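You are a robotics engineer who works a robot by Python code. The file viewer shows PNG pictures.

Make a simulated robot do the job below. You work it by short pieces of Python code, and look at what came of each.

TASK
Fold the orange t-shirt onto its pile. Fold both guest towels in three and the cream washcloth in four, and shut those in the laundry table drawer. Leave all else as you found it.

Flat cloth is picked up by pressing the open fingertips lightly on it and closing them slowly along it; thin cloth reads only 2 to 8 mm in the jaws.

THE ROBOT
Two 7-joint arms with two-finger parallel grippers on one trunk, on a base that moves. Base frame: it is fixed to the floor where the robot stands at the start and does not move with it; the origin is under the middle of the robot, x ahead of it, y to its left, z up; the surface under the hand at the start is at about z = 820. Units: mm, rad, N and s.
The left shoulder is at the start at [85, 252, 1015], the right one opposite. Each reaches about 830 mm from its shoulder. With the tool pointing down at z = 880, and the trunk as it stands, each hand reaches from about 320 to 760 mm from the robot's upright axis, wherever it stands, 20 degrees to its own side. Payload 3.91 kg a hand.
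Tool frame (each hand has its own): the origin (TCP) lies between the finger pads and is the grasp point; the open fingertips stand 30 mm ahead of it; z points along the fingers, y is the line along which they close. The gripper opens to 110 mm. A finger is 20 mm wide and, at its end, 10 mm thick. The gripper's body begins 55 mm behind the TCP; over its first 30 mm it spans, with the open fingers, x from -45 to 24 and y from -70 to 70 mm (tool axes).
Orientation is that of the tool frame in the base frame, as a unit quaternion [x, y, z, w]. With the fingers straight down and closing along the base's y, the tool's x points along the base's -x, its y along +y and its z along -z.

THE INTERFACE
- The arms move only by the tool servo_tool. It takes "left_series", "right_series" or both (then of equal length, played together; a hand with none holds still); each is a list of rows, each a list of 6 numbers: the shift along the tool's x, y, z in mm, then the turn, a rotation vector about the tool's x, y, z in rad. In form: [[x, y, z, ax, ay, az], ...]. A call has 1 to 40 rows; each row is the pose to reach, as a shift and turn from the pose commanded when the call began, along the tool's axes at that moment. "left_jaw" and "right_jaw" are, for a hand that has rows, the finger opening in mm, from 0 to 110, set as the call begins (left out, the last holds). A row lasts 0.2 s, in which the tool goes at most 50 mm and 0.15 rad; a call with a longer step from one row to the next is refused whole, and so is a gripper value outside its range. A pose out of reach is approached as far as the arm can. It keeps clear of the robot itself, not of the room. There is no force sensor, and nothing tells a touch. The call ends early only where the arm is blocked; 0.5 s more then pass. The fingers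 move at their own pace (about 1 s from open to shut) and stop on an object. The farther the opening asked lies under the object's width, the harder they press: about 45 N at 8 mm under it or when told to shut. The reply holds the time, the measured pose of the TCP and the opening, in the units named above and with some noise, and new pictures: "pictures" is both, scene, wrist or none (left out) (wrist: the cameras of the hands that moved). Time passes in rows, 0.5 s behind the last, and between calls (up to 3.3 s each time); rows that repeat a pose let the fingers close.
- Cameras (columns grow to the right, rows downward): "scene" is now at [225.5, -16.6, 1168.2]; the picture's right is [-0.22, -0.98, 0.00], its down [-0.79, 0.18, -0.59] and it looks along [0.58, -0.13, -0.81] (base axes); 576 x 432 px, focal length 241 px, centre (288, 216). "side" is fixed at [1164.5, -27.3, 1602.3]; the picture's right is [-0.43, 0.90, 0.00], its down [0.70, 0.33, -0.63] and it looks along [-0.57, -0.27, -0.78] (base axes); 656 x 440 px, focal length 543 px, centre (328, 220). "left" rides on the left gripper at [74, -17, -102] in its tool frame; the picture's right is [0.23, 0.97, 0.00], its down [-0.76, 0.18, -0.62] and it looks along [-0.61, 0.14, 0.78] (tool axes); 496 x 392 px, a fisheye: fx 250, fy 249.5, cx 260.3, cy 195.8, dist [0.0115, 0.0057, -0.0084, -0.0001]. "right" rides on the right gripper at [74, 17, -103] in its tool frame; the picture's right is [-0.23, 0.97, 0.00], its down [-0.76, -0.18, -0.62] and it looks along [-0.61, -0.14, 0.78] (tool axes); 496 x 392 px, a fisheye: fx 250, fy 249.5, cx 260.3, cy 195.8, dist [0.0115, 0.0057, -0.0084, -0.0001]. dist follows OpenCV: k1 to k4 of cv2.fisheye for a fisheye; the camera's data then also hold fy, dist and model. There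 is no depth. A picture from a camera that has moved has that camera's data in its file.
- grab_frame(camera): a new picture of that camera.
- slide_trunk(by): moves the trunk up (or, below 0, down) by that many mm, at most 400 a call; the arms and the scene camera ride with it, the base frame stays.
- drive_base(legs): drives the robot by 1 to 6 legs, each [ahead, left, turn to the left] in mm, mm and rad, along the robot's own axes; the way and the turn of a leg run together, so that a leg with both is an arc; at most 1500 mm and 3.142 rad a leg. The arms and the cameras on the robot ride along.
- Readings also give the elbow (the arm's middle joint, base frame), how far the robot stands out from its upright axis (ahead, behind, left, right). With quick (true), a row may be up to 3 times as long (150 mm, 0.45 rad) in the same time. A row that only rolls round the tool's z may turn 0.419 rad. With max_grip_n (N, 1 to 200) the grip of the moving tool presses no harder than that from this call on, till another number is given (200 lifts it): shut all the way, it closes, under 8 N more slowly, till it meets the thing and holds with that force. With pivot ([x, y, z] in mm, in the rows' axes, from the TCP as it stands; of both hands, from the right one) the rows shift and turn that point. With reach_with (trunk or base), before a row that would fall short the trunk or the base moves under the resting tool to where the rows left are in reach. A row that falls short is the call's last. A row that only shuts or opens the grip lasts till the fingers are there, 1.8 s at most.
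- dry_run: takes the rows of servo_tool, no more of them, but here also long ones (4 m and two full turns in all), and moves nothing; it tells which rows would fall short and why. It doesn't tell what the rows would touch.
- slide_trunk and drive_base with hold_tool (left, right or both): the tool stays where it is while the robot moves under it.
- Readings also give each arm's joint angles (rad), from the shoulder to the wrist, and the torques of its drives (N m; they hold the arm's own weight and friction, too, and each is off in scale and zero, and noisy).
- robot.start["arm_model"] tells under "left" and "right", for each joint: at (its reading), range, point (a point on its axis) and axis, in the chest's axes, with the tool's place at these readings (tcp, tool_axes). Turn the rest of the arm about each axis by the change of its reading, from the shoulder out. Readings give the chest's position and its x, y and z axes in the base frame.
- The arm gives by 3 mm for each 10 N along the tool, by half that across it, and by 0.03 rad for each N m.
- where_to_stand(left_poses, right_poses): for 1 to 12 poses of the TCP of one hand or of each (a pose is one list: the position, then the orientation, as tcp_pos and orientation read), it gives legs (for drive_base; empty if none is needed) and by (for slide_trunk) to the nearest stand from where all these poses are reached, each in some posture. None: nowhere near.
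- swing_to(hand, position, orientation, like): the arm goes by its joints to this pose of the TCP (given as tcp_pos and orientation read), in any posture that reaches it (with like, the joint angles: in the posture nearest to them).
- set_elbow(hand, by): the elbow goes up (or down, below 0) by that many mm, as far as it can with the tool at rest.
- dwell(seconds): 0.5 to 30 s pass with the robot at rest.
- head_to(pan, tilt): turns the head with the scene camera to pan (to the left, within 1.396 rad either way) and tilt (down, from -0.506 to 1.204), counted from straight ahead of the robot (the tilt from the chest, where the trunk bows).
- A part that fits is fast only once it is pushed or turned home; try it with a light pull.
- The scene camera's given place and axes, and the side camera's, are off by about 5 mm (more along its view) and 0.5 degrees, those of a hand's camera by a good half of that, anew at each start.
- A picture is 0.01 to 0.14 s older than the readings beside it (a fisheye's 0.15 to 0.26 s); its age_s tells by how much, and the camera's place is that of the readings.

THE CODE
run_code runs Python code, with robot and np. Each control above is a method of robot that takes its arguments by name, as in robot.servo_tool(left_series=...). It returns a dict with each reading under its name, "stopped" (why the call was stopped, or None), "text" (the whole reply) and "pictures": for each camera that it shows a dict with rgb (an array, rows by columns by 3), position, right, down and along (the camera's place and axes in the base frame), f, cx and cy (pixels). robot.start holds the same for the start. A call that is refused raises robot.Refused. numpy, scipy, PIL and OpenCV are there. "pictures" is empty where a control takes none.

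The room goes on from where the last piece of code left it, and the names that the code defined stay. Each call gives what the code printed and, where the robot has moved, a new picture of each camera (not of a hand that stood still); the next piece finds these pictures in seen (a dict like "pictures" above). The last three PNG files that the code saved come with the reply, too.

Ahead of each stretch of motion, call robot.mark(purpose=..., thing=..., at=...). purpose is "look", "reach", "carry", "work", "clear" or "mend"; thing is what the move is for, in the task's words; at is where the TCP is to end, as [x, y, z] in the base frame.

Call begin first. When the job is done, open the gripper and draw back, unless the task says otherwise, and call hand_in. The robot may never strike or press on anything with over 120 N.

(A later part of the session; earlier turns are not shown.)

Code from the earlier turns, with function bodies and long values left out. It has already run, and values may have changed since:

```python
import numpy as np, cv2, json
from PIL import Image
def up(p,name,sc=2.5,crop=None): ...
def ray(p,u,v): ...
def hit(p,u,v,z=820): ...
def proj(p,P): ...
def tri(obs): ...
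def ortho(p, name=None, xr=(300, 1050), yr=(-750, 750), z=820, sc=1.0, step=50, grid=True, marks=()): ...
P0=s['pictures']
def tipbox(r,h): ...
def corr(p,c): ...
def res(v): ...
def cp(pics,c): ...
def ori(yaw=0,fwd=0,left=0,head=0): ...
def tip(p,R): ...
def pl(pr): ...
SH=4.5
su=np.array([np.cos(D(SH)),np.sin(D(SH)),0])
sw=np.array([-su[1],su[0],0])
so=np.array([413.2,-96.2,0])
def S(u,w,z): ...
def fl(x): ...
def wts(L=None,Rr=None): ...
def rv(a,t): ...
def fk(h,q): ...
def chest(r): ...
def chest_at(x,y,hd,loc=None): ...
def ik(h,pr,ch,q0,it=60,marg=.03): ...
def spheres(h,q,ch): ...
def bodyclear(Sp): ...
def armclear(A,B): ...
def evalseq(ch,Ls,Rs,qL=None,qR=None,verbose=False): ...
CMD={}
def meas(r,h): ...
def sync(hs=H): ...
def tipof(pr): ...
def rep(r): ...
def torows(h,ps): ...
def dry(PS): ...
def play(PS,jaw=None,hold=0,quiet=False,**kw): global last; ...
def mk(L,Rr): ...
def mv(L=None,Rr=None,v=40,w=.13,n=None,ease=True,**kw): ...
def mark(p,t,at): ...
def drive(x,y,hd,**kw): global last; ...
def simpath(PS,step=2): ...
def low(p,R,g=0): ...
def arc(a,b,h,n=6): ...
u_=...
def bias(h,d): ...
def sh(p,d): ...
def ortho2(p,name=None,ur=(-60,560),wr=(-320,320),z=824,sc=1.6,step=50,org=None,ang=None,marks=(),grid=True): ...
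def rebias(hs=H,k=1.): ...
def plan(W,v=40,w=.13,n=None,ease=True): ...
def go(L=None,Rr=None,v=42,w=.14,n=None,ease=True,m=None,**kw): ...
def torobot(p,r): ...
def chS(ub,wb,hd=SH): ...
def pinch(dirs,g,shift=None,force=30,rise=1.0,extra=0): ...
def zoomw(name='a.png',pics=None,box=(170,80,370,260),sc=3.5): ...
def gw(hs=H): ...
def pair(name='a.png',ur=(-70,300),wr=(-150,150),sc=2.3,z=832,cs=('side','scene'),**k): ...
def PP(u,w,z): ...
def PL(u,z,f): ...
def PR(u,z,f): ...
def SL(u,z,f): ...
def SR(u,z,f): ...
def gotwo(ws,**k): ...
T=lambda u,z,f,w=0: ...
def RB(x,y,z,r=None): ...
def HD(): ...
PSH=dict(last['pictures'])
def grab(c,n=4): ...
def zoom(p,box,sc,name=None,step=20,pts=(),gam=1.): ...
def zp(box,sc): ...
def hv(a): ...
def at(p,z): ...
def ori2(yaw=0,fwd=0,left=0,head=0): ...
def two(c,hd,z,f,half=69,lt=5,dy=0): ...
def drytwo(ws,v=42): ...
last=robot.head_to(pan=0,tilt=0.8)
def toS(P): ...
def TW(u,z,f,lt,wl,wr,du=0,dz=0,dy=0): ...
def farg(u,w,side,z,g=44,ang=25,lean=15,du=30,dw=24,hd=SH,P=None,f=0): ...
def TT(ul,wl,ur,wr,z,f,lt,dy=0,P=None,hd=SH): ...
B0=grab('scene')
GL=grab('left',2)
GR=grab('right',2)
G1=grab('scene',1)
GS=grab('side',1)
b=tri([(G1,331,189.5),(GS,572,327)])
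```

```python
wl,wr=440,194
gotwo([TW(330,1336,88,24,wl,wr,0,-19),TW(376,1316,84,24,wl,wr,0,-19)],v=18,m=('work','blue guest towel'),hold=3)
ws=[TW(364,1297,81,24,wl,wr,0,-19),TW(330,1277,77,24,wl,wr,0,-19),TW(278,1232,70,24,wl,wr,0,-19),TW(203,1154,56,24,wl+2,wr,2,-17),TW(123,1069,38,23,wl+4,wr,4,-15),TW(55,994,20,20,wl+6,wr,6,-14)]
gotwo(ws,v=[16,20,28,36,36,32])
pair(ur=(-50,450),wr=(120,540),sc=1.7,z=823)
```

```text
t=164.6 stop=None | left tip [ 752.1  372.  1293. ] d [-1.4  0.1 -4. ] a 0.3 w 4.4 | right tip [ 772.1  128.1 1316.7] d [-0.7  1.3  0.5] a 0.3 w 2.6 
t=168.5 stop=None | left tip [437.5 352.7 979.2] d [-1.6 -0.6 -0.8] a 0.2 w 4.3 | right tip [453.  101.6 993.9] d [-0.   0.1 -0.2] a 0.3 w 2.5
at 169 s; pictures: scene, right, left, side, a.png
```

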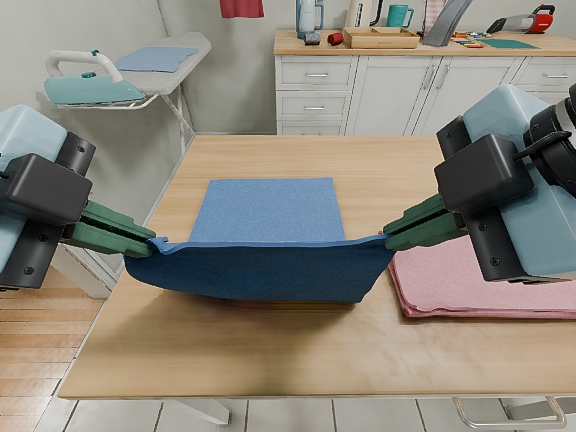

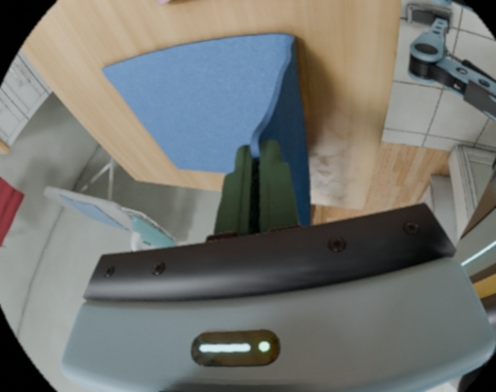

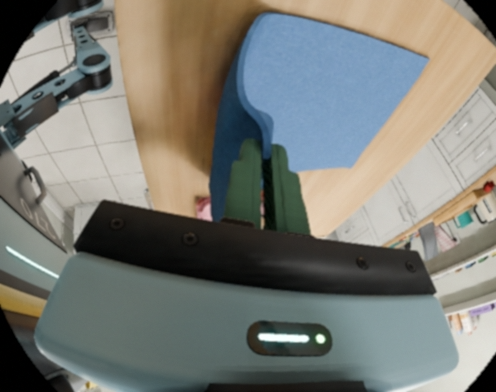

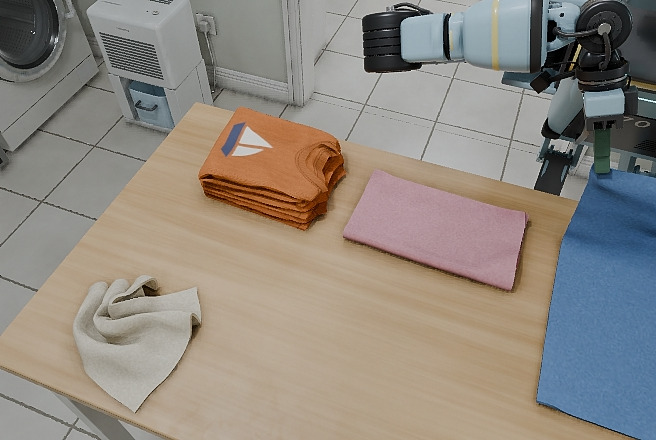

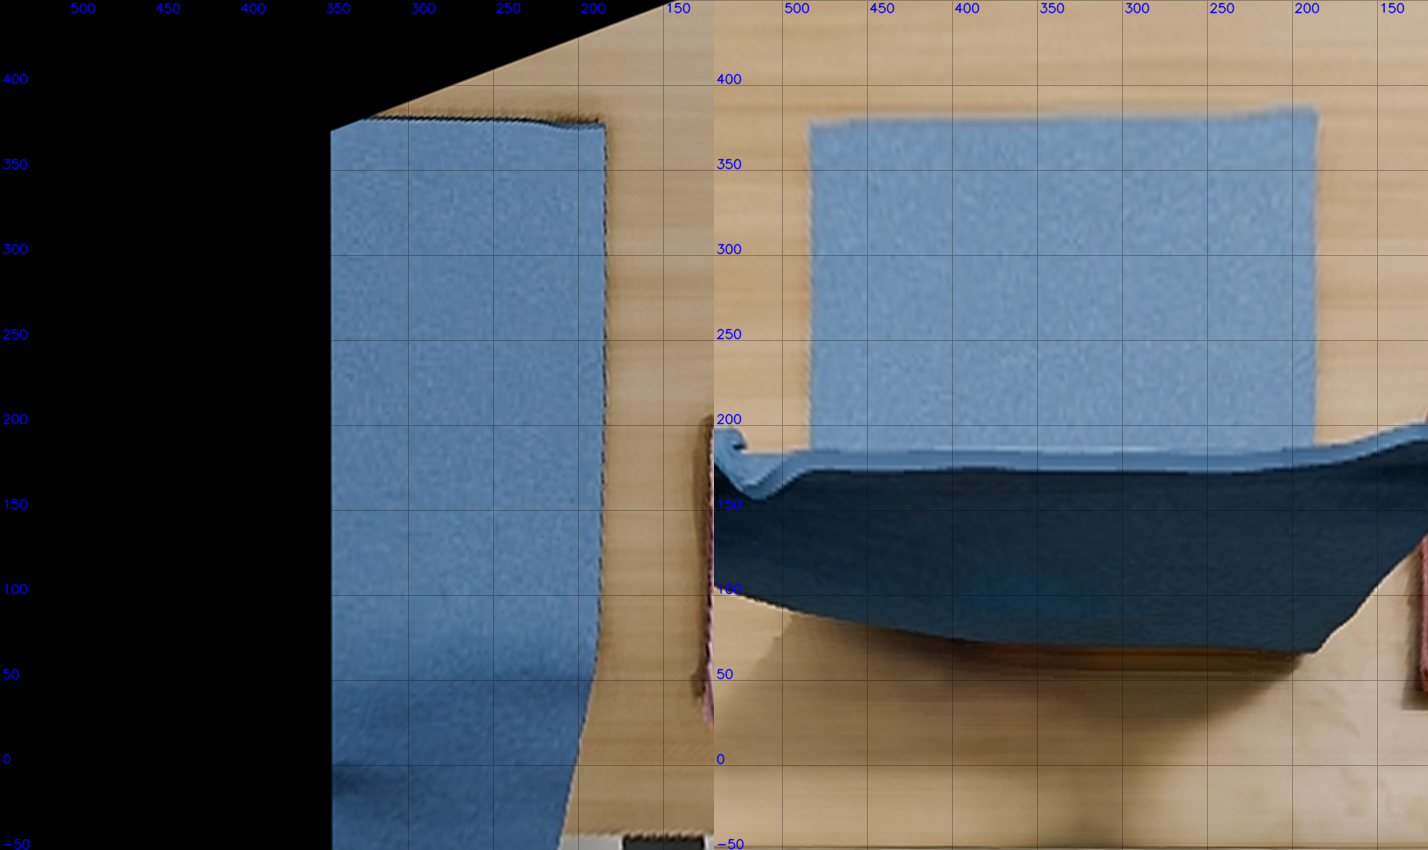

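```python
wl=447;wr=197
ws=[TW(44,970,12,17,wl,wr,8,-18),TW(72,943,0,15,wl,wr,3,-18),TW(128,896,-16,13,wl,wr,-10,-12),TW(165,856,-28,12,wl,wr,-19,-4),TW(176,838,-32,12,wl,wr,-22,0)]
gotwo(ws,v=[26,26,28,24,16],m=('work','blue guest towel'))
pair(ur=(-20,420),wr=(120,540),sc=1.7,z=828);zoomw('b.png',gw(),box=(100,20,420,260),sc=2.2)
```

```text
t=171.4 stop=None | left tip [530.8 359.1 837.8] d [-1.  -2.2 -0.2] a 0.4 w 4.3 | right tip [569.1 115.  839. ] d [-4.1  0.8  1. ] a 0.3 w 2.6
at 171 s; pictures: scene, right, left, side, a.png, b.png
```

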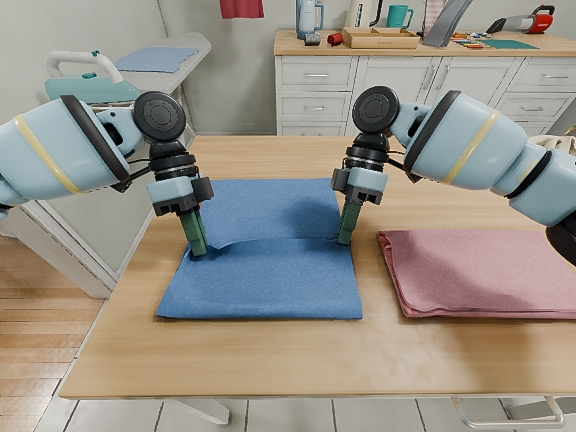

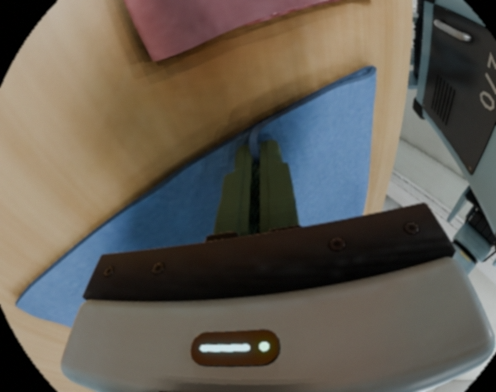

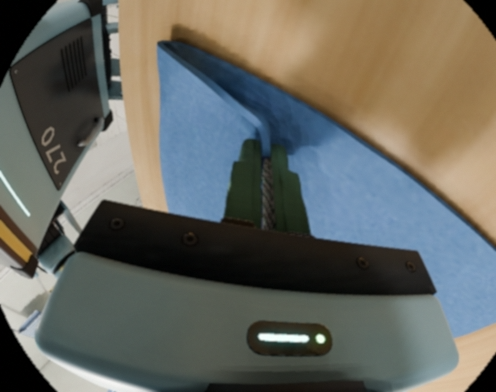

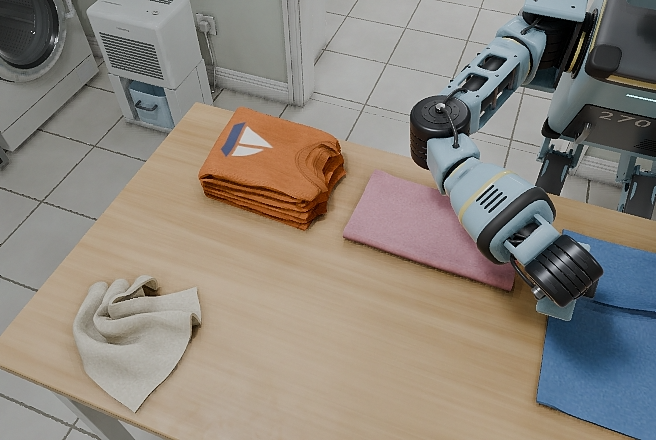

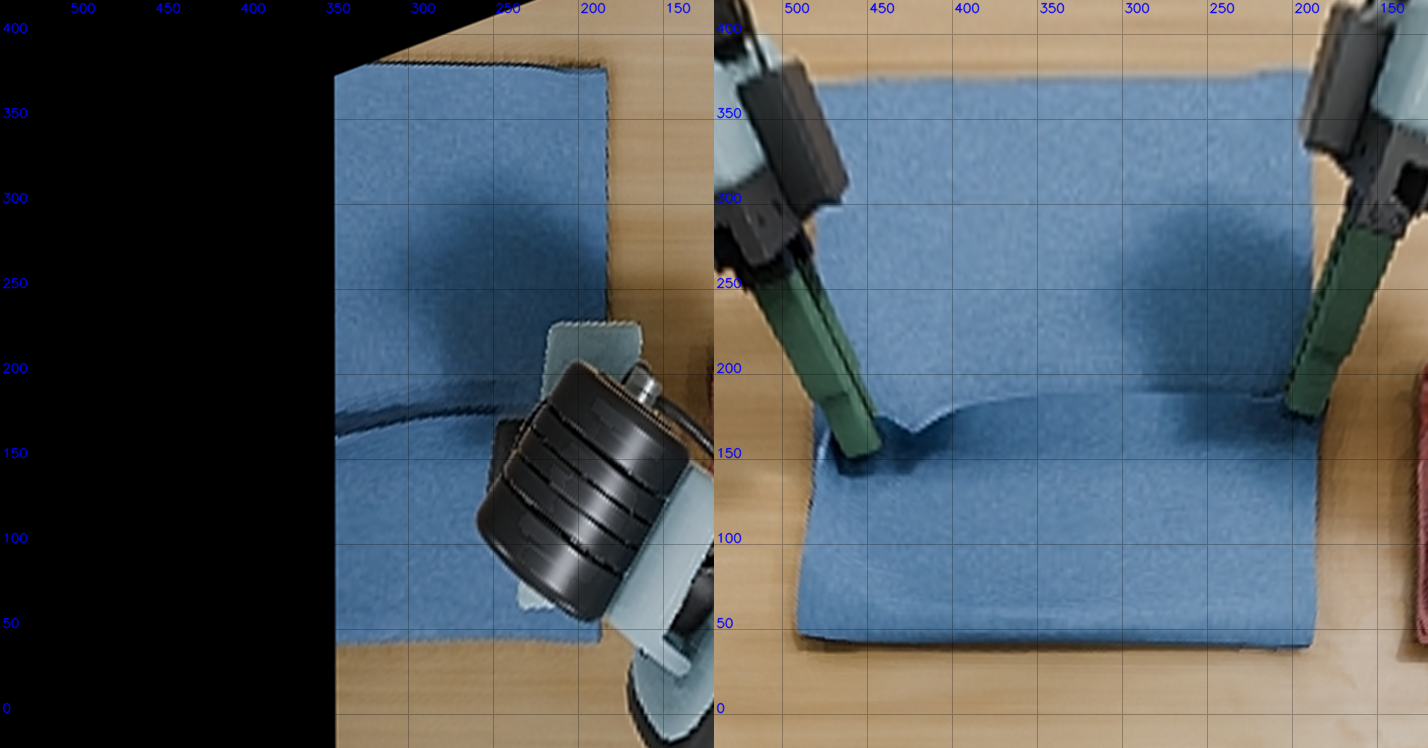

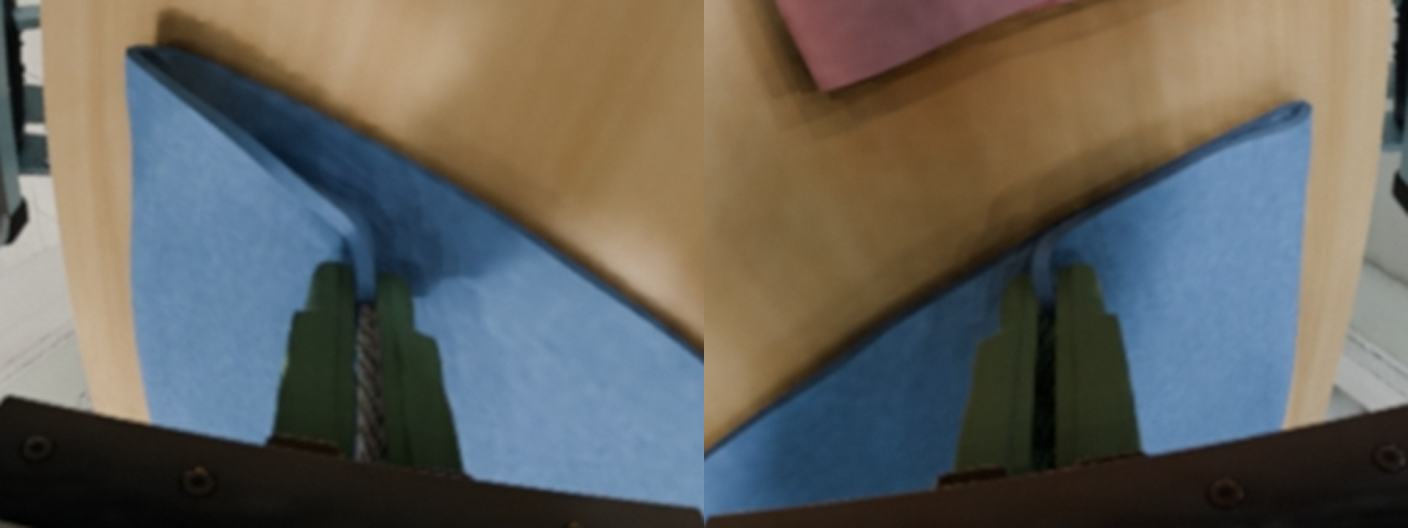

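```python
rebias(k=.6)
gotwo([TW(184,837,-32,12,wl+5,wr,-22,0)],n=2,quiet=True)
(gL,dL),(gR,dR)=farg(377,483,1,816.5,lean=5,du=31,dw=26,f=-2),farg(380,185,-1,816.5,lean=5,du=31,dw=26,f=-2)
ws=[TW(196,842,-24,12,wl+8,wr,-16),TW(220,838,-12,10,wl+14,wr,-10),TW(250,838,-4,8,wl+14,wr,-4),(u_(sh(gL,-su*40),40),u_(sh(gR,-su*40),40)),(u_(gL,16),u_(gR,16))]
gotwo(ws,v=[14,16,20,36,28],m=('reach','blue guest towel'),jaw=44)
pair(ur=(-20,420),wr=(120,540),sc=1.7,z=826)
a=ortho2(grab('left',1),None,ur=(290,430),wr=(380,520),sc=4.5,step=20,z=824);b=ortho2(grab('right',1),None,ur=(290,430),wr=(140,280),sc=4.5,step=20,z=824)
Image.fromarray(np.hstack([a,b])).save('b.png')
```

```text
t=174.9 stop=None | left tip [740.1 397.3 832.5] d [-1.2 -0.1 -1.9] a 0.2 w 44.2 | right tip [766.4 132.  834.4] d [ 1.3 -1.8  0. ] a 0.2 w 43.9
at 175 s; pictures: scene, right, left, side, a.png, b.png
```

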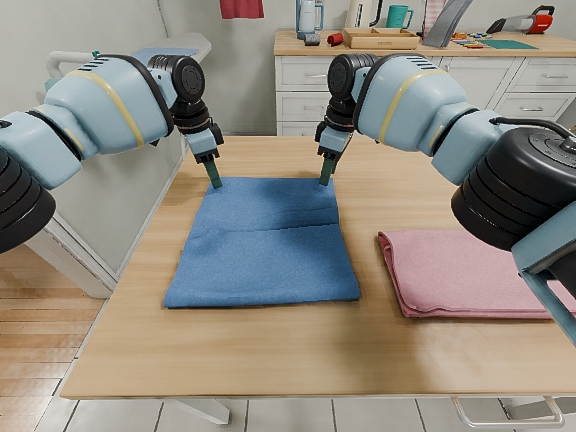

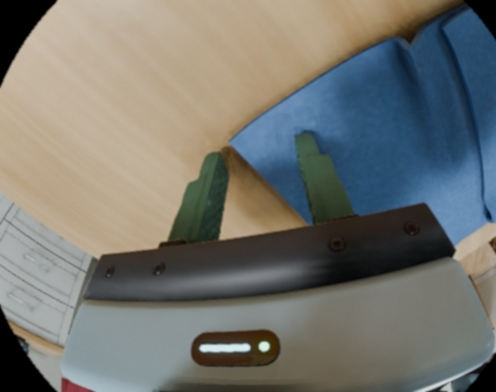

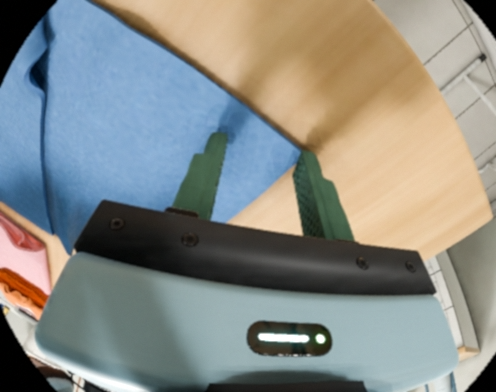

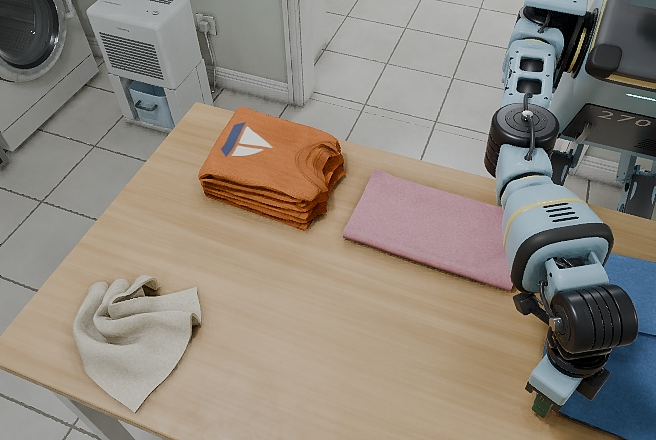

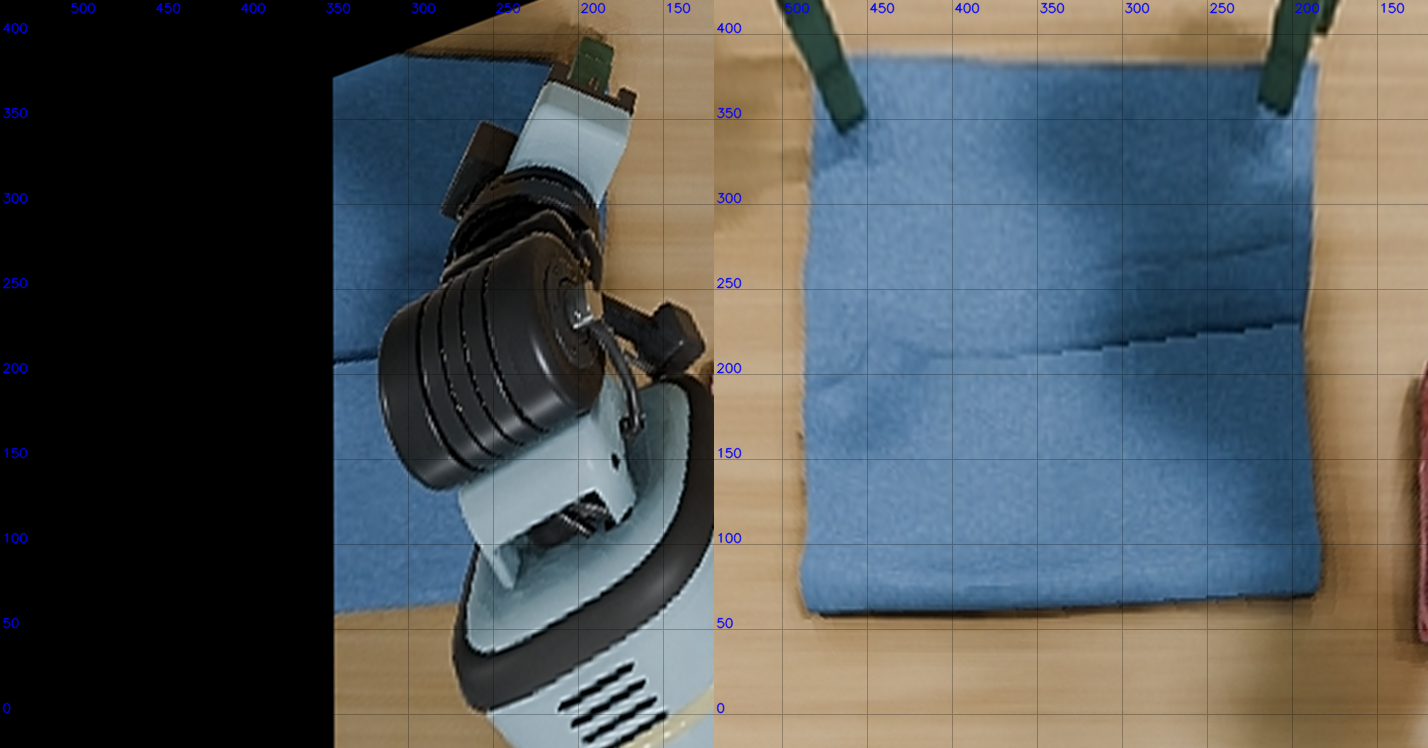

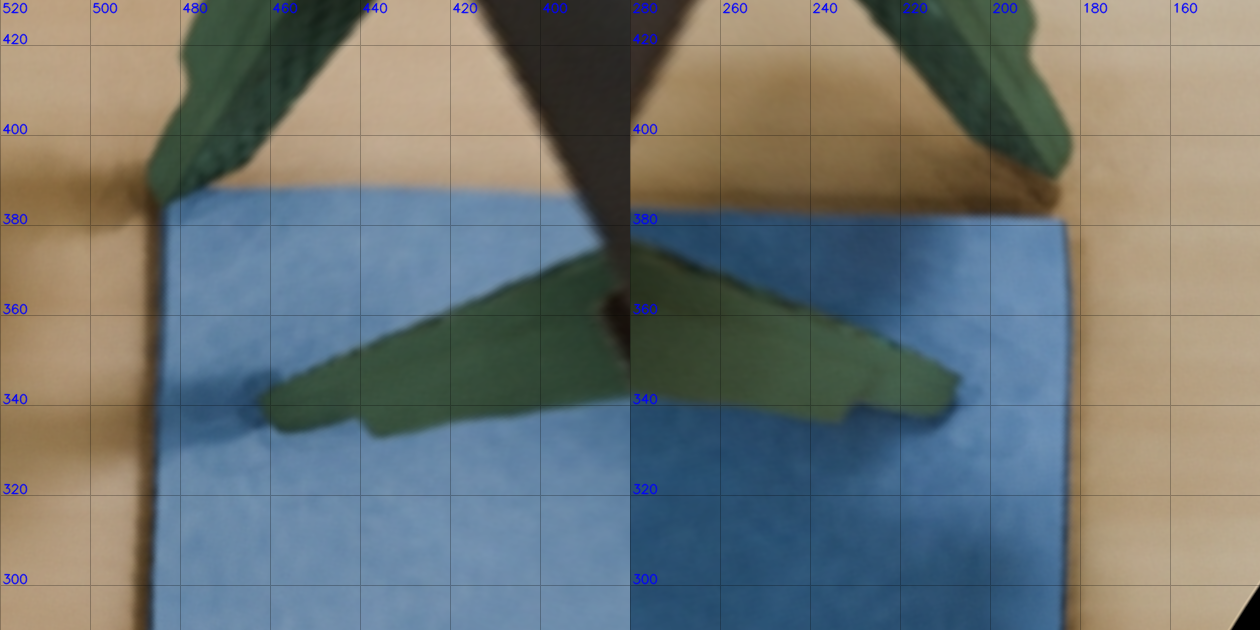

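```python
GL=grab('left');GR=grab('right');G1=grab('scene')
Image.fromarray(np.hstack([zoom(GL,(0,0,180,180),4,gam=.7),zoom(GR,(316,0,496,180),4,gam=.7)])).save('a.png')
zoom(G1,(155,165,375,320),6,'b.png',gam=.7)
```

```text
at 175 s; pictures: a.png, b.png
```

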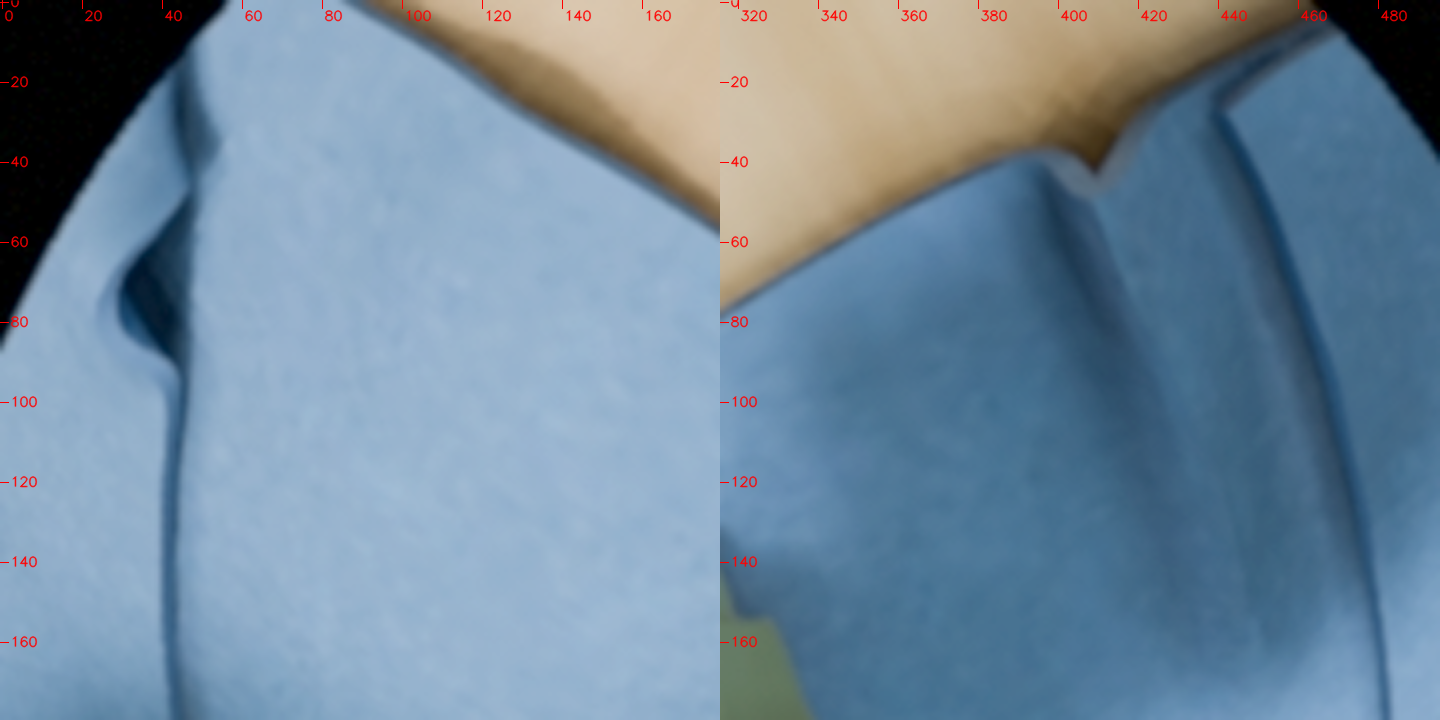

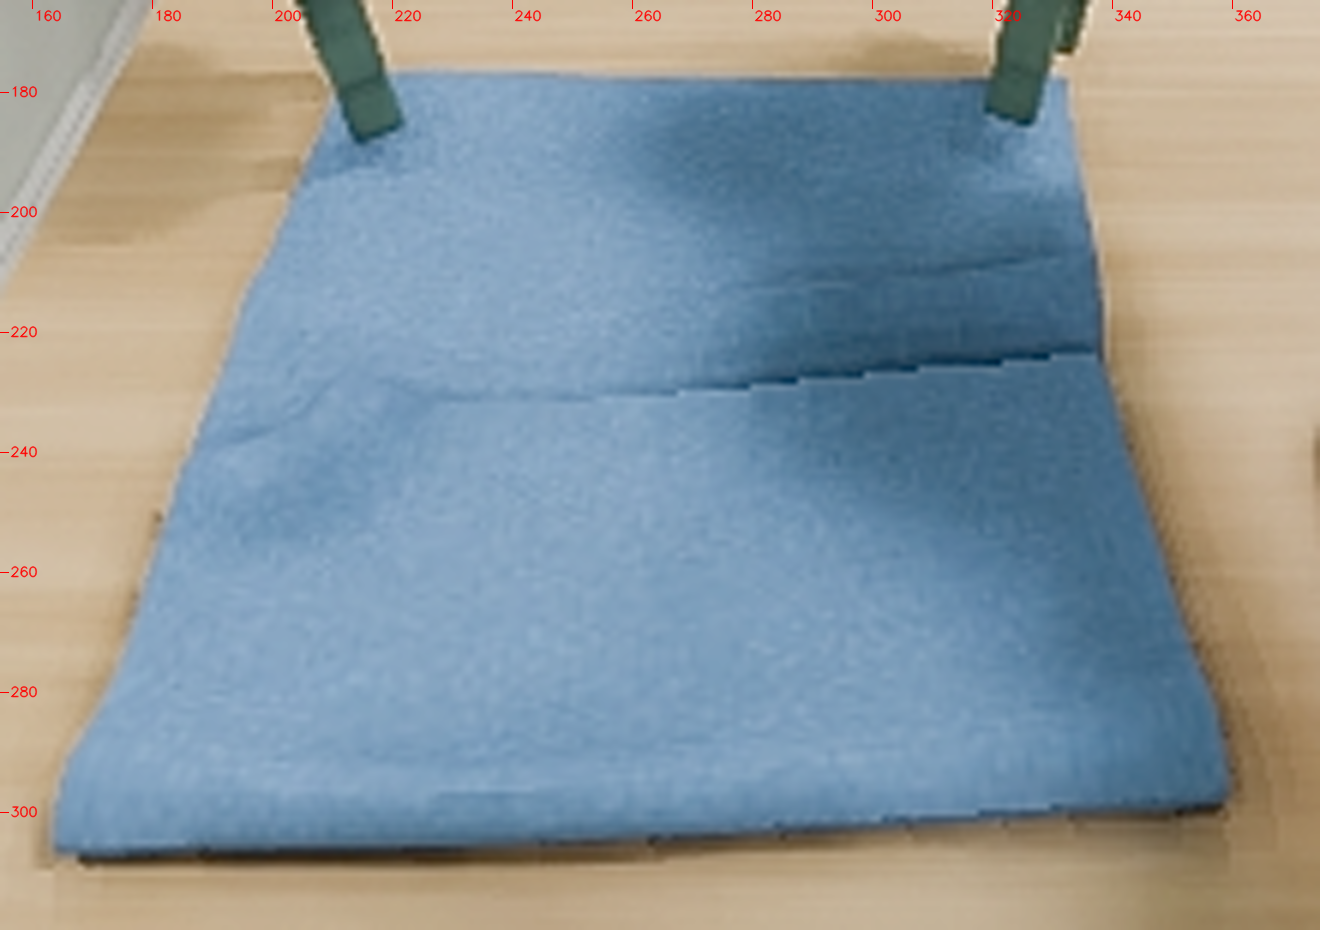

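```python
rebias(k=.8)
(gL,dL),(gR,dR)=farg(388,484,1,817,lean=5,du=32,dw=27,f=-2),farg(381,183,-1,817,lean=5,du=32,dw=27,f=-2)
gotwo([(u_(gL,10),u_(gR,10)),(gL,gR)],v=10,hold=1)
pinch({'left':-dL+[0,0,-.03],'right':-dR+[0,0,-.03]},44,shift=12,force=40,rise=1)
zoomw('a.png',gw());print(toS(tipof(meas(last,'left'))),toS(tipof(meas(last,'right'))))
```

```text
t=176.0 stop=None | left tip [750.3 399.2 822.5] d [-1.1  1.1  3.6] a 0.2 w 43.8 | right tip [764.2 133.6 822.8] d [-1.   0.7  3.9] a 0.2 w 43.8 
t=178.8 stop=None | left tip [739.2 392.3 824.1] d [-1.7  0.5  5.5] a 0.7 w 5.3 | right tip [754.5 139.2 823.9] d [0.4 1.9 5.3] a 0.6 w 3.0 
t=179.4 stop=None | left tip [738.8 392.1 824.2] d [-1.3  0.5  4.7] a 0.3 w 3.9 | right tip [754.2 139.3 823.8] d [1.  1.8 4.3] a 0.4 w 2.7 
[362.9 461.2 824.2] [358.5 208.  823.8]
at 179 s; pictures: scene, right, left, side, a.png
```

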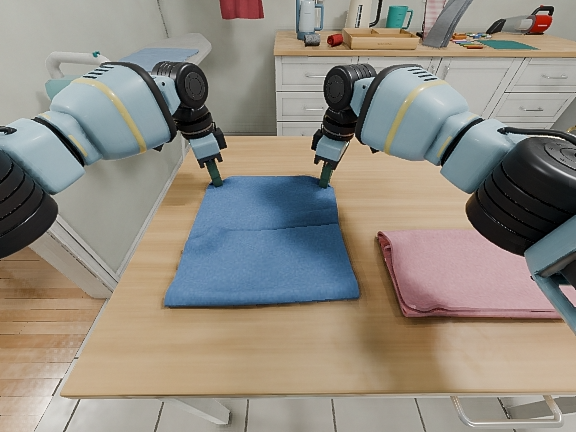

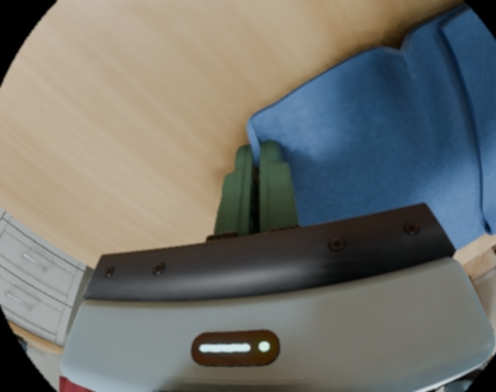

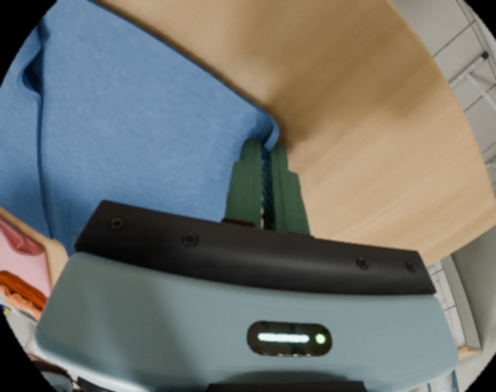

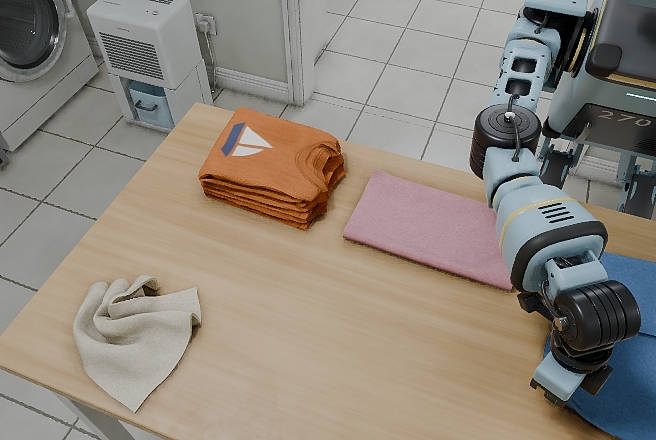

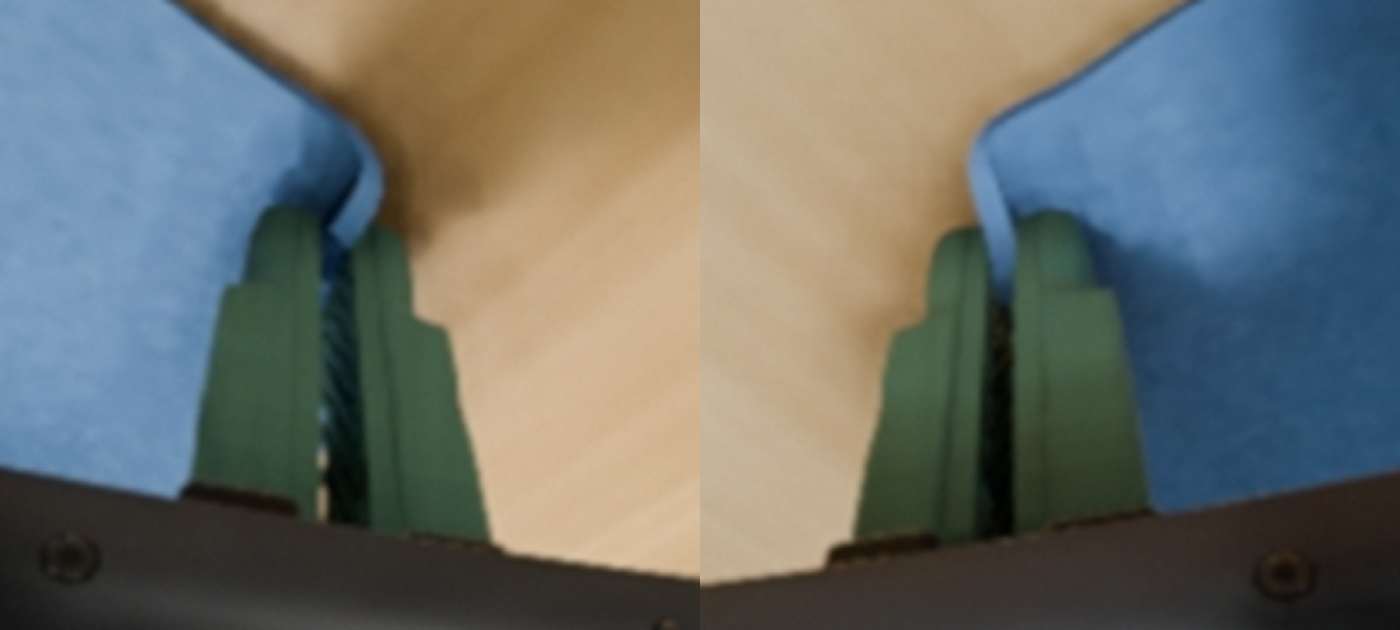

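```python
ws=[TT(358,461,360,207,850,0,8,-22),TT(312,462,316,208,912,4,12,-14),TT(230,463,238,209,944,10,14,-5),TT(148,464,160,210,916,17,12,3),TT(105,464,119,210,872,22,9,8),TT(90,464,104,210,845,22,7,10)]
gotwo(ws,v=[18,30,30,30,26,16],m=('work','blue guest towel'))
pair(ur=(0,300),wr=(120,540),sc=1.7,z=832);zoomw('b.png',gw(),box=(100,20,420,260),sc=2.2)
```

```text
t=183.0 stop=None | left tip [466.9 372.7 847.7] d [ 0.5 -0.6  2.7] a 0.5 w 3.8 | right tip [500.1 120.6 842.9] d [-0.4 -0.9 -2.1] a 0.3 w 2.7
at 183 s; pictures: scene, right, left, side, a.png, b.png
```

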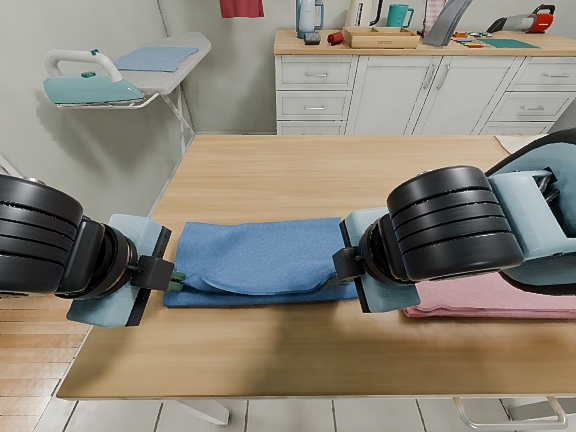

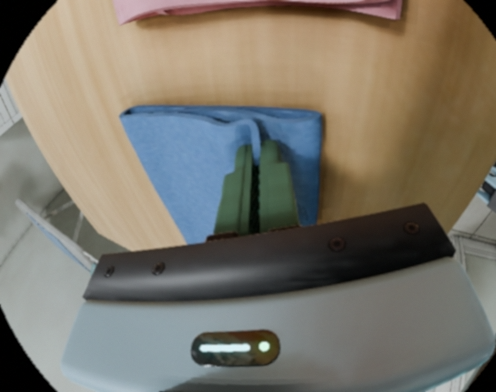

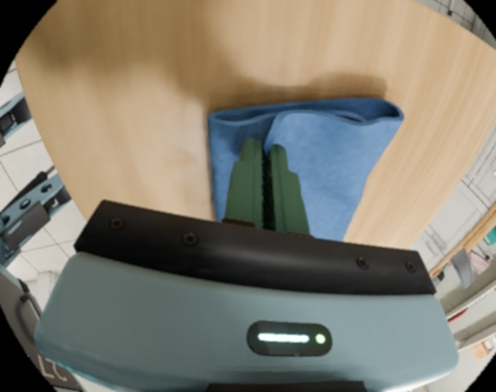

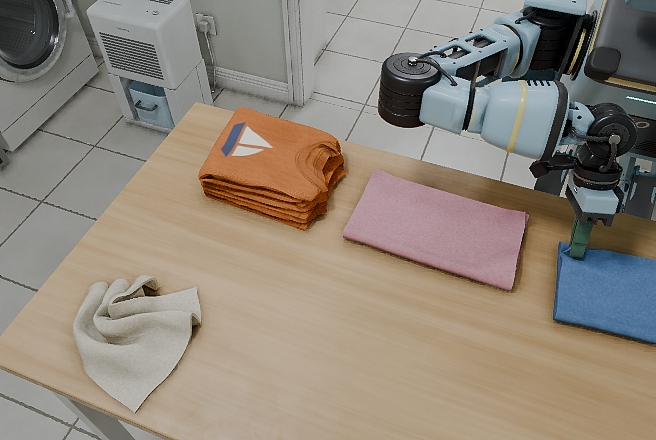

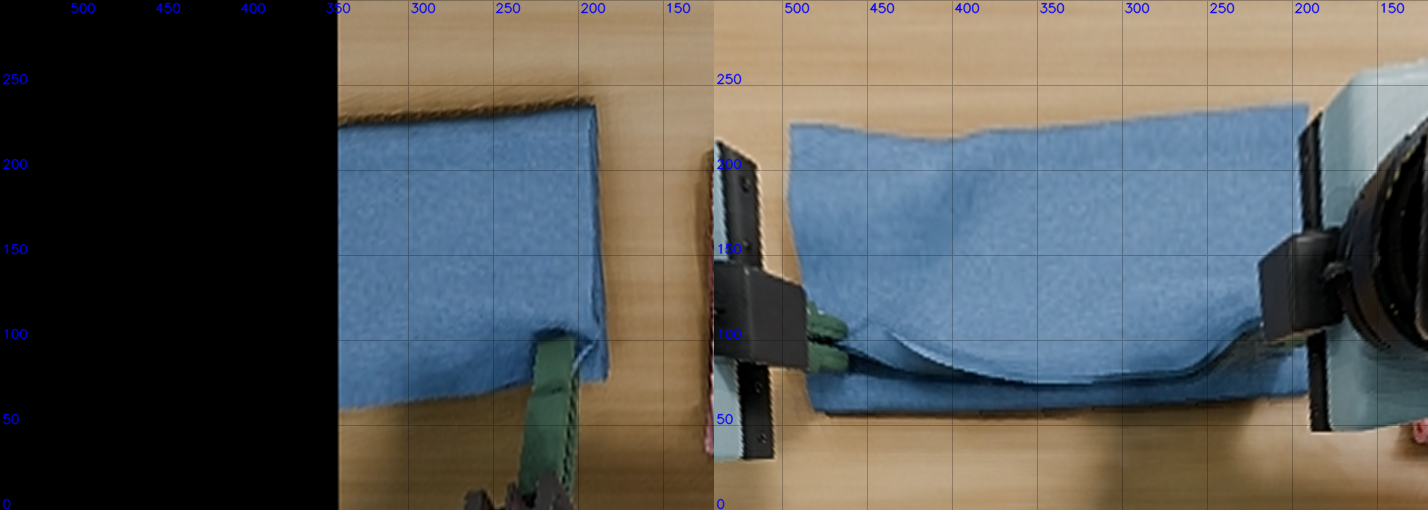

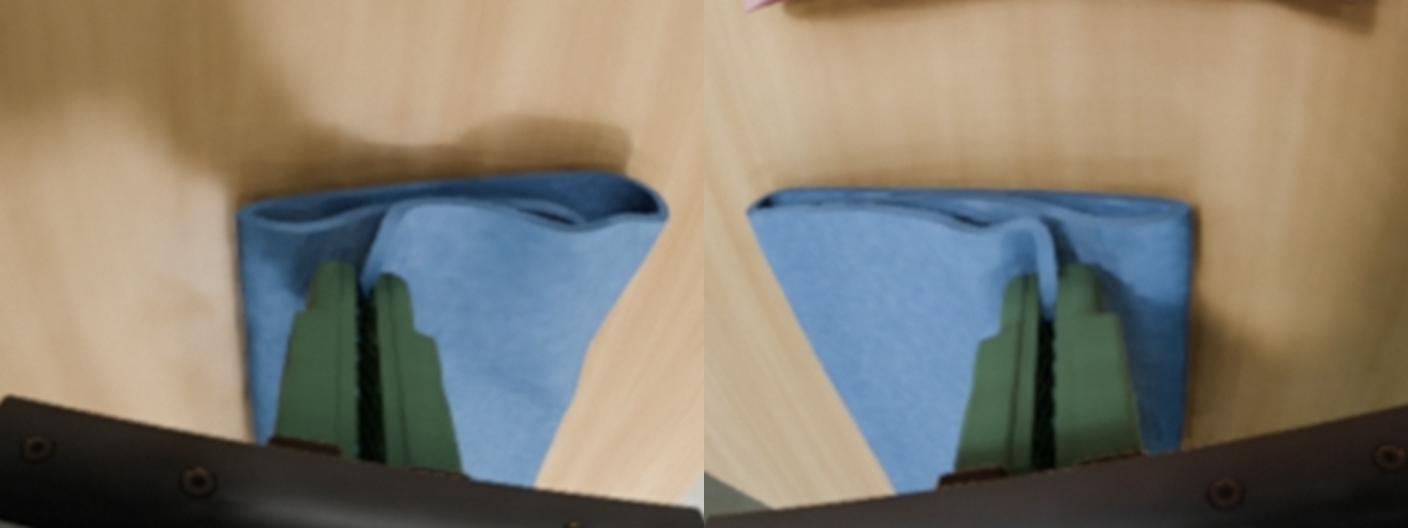

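```python
rebias(k=.7)
gotwo([TT(86,462,100,206,846,22,7,10)],n=1,quiet=True)
ws=[TT(74,464,88,204,850,15,7,10),TT(54,466,68,202,849,7,7,10),TT(32,468,44,200,851,0,7,8),TT(24,485,34,180,890,0,8,0),TT(70,580,70,60,965,8,4,-45)]
gotwo(ws,v=[12,16,18,30,44],m=('clear','blue guest towel'),jaw=44)
pair(ur=(0,300),wr=(120,540),sc=1.7,z=834)
```

```text
t=186.6 stop=None | left tip [437.  488.  965.3] d [-0.4  0.4  0.4] a 0.5 w 43.3 | right tip [479.4 -29.9 965.2] d [1.1 0.9 0.2] a 0.4 w 43.7
at 187 s; pictures: scene, right, left, side, a.png
```

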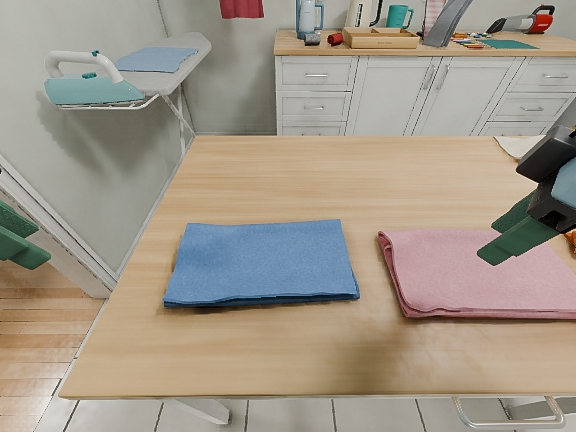

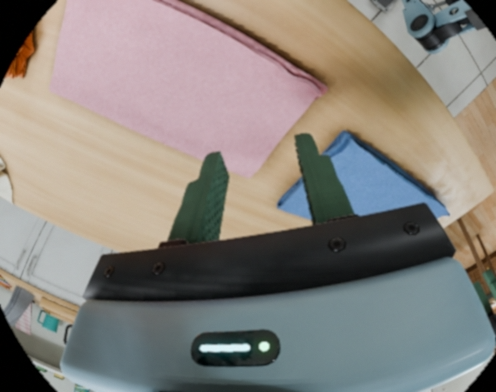

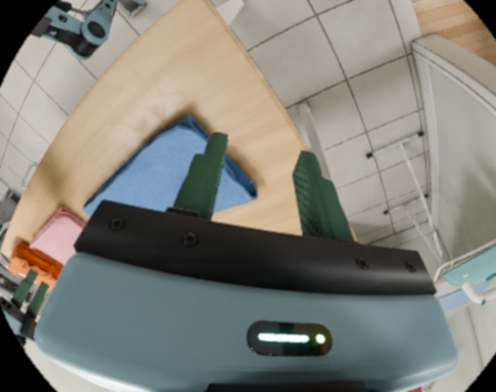

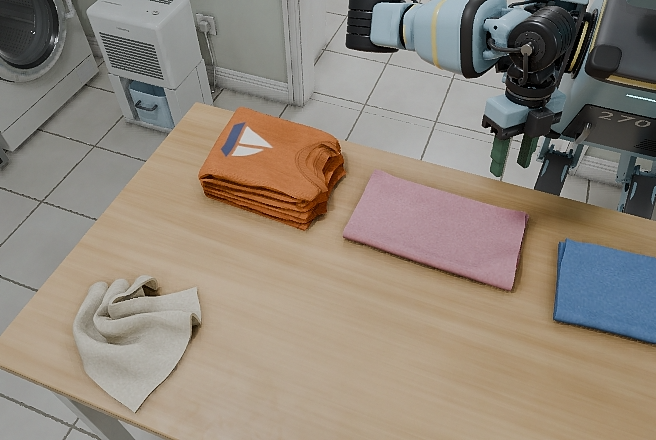

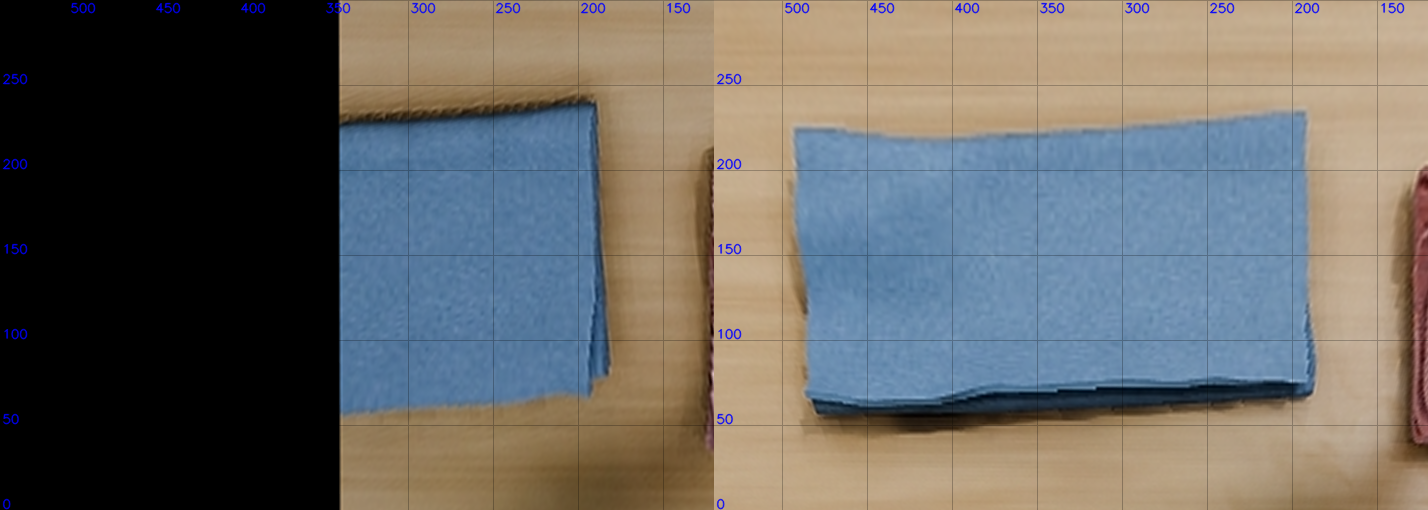

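```python
GS=grab('side');zoom(GS,(60,262,215,420),6,'a.png',gam=1.3)
def front(p,u0,wr=(-600,600),zr=(640,830),sc=1.2):
    W_,Z_=np.meshgrid(np.arange(wr[1],wr[0],-1/sc),np.arange(zr[1],zr[0],-1/sc))
    X=so+u0*su+W_[...,None]*sw+Z_[...,None]*np.array([0,0,1.]);uv=proj(p,X).astype(np.float32)
    im=np.ascontiguousarray(cv2.remap(p['rgb'],uv[...,0],uv[...,1],cv2.INTER_CUBIC))
    for w_ in range(wr[0],wr[1],100): cv2.putText(im,'|'+str(w_),(int((wr[1]-w_)*sc),12),0,.45,(255,0,0),1)
    for z in range(zr[0],zr[1],40): cv2.putText(im,'_'+str(z),(0,int((zr[1]-z)*sc)),0,.45,(255,0,0),1)
    return im
print(toS([363,-49.7,755]),toS([374.2,-186.2,757]),toS([335,-59.9,744]))
Image.fromarray(np.vstack([front(cp(P0,'scene'),-30),front(cp(PSH,'scene'),-30)])).save('b.png')
zoom(B0,(375,120,490,190),9,'c.png',gam=1.5)
```

```text
[-46.4  50.3 755. ] [-45.9 -86.7 757. ] [-75.1  42.3 744. ]
at 187 s; pictures: a.png, b.png, c.png
```

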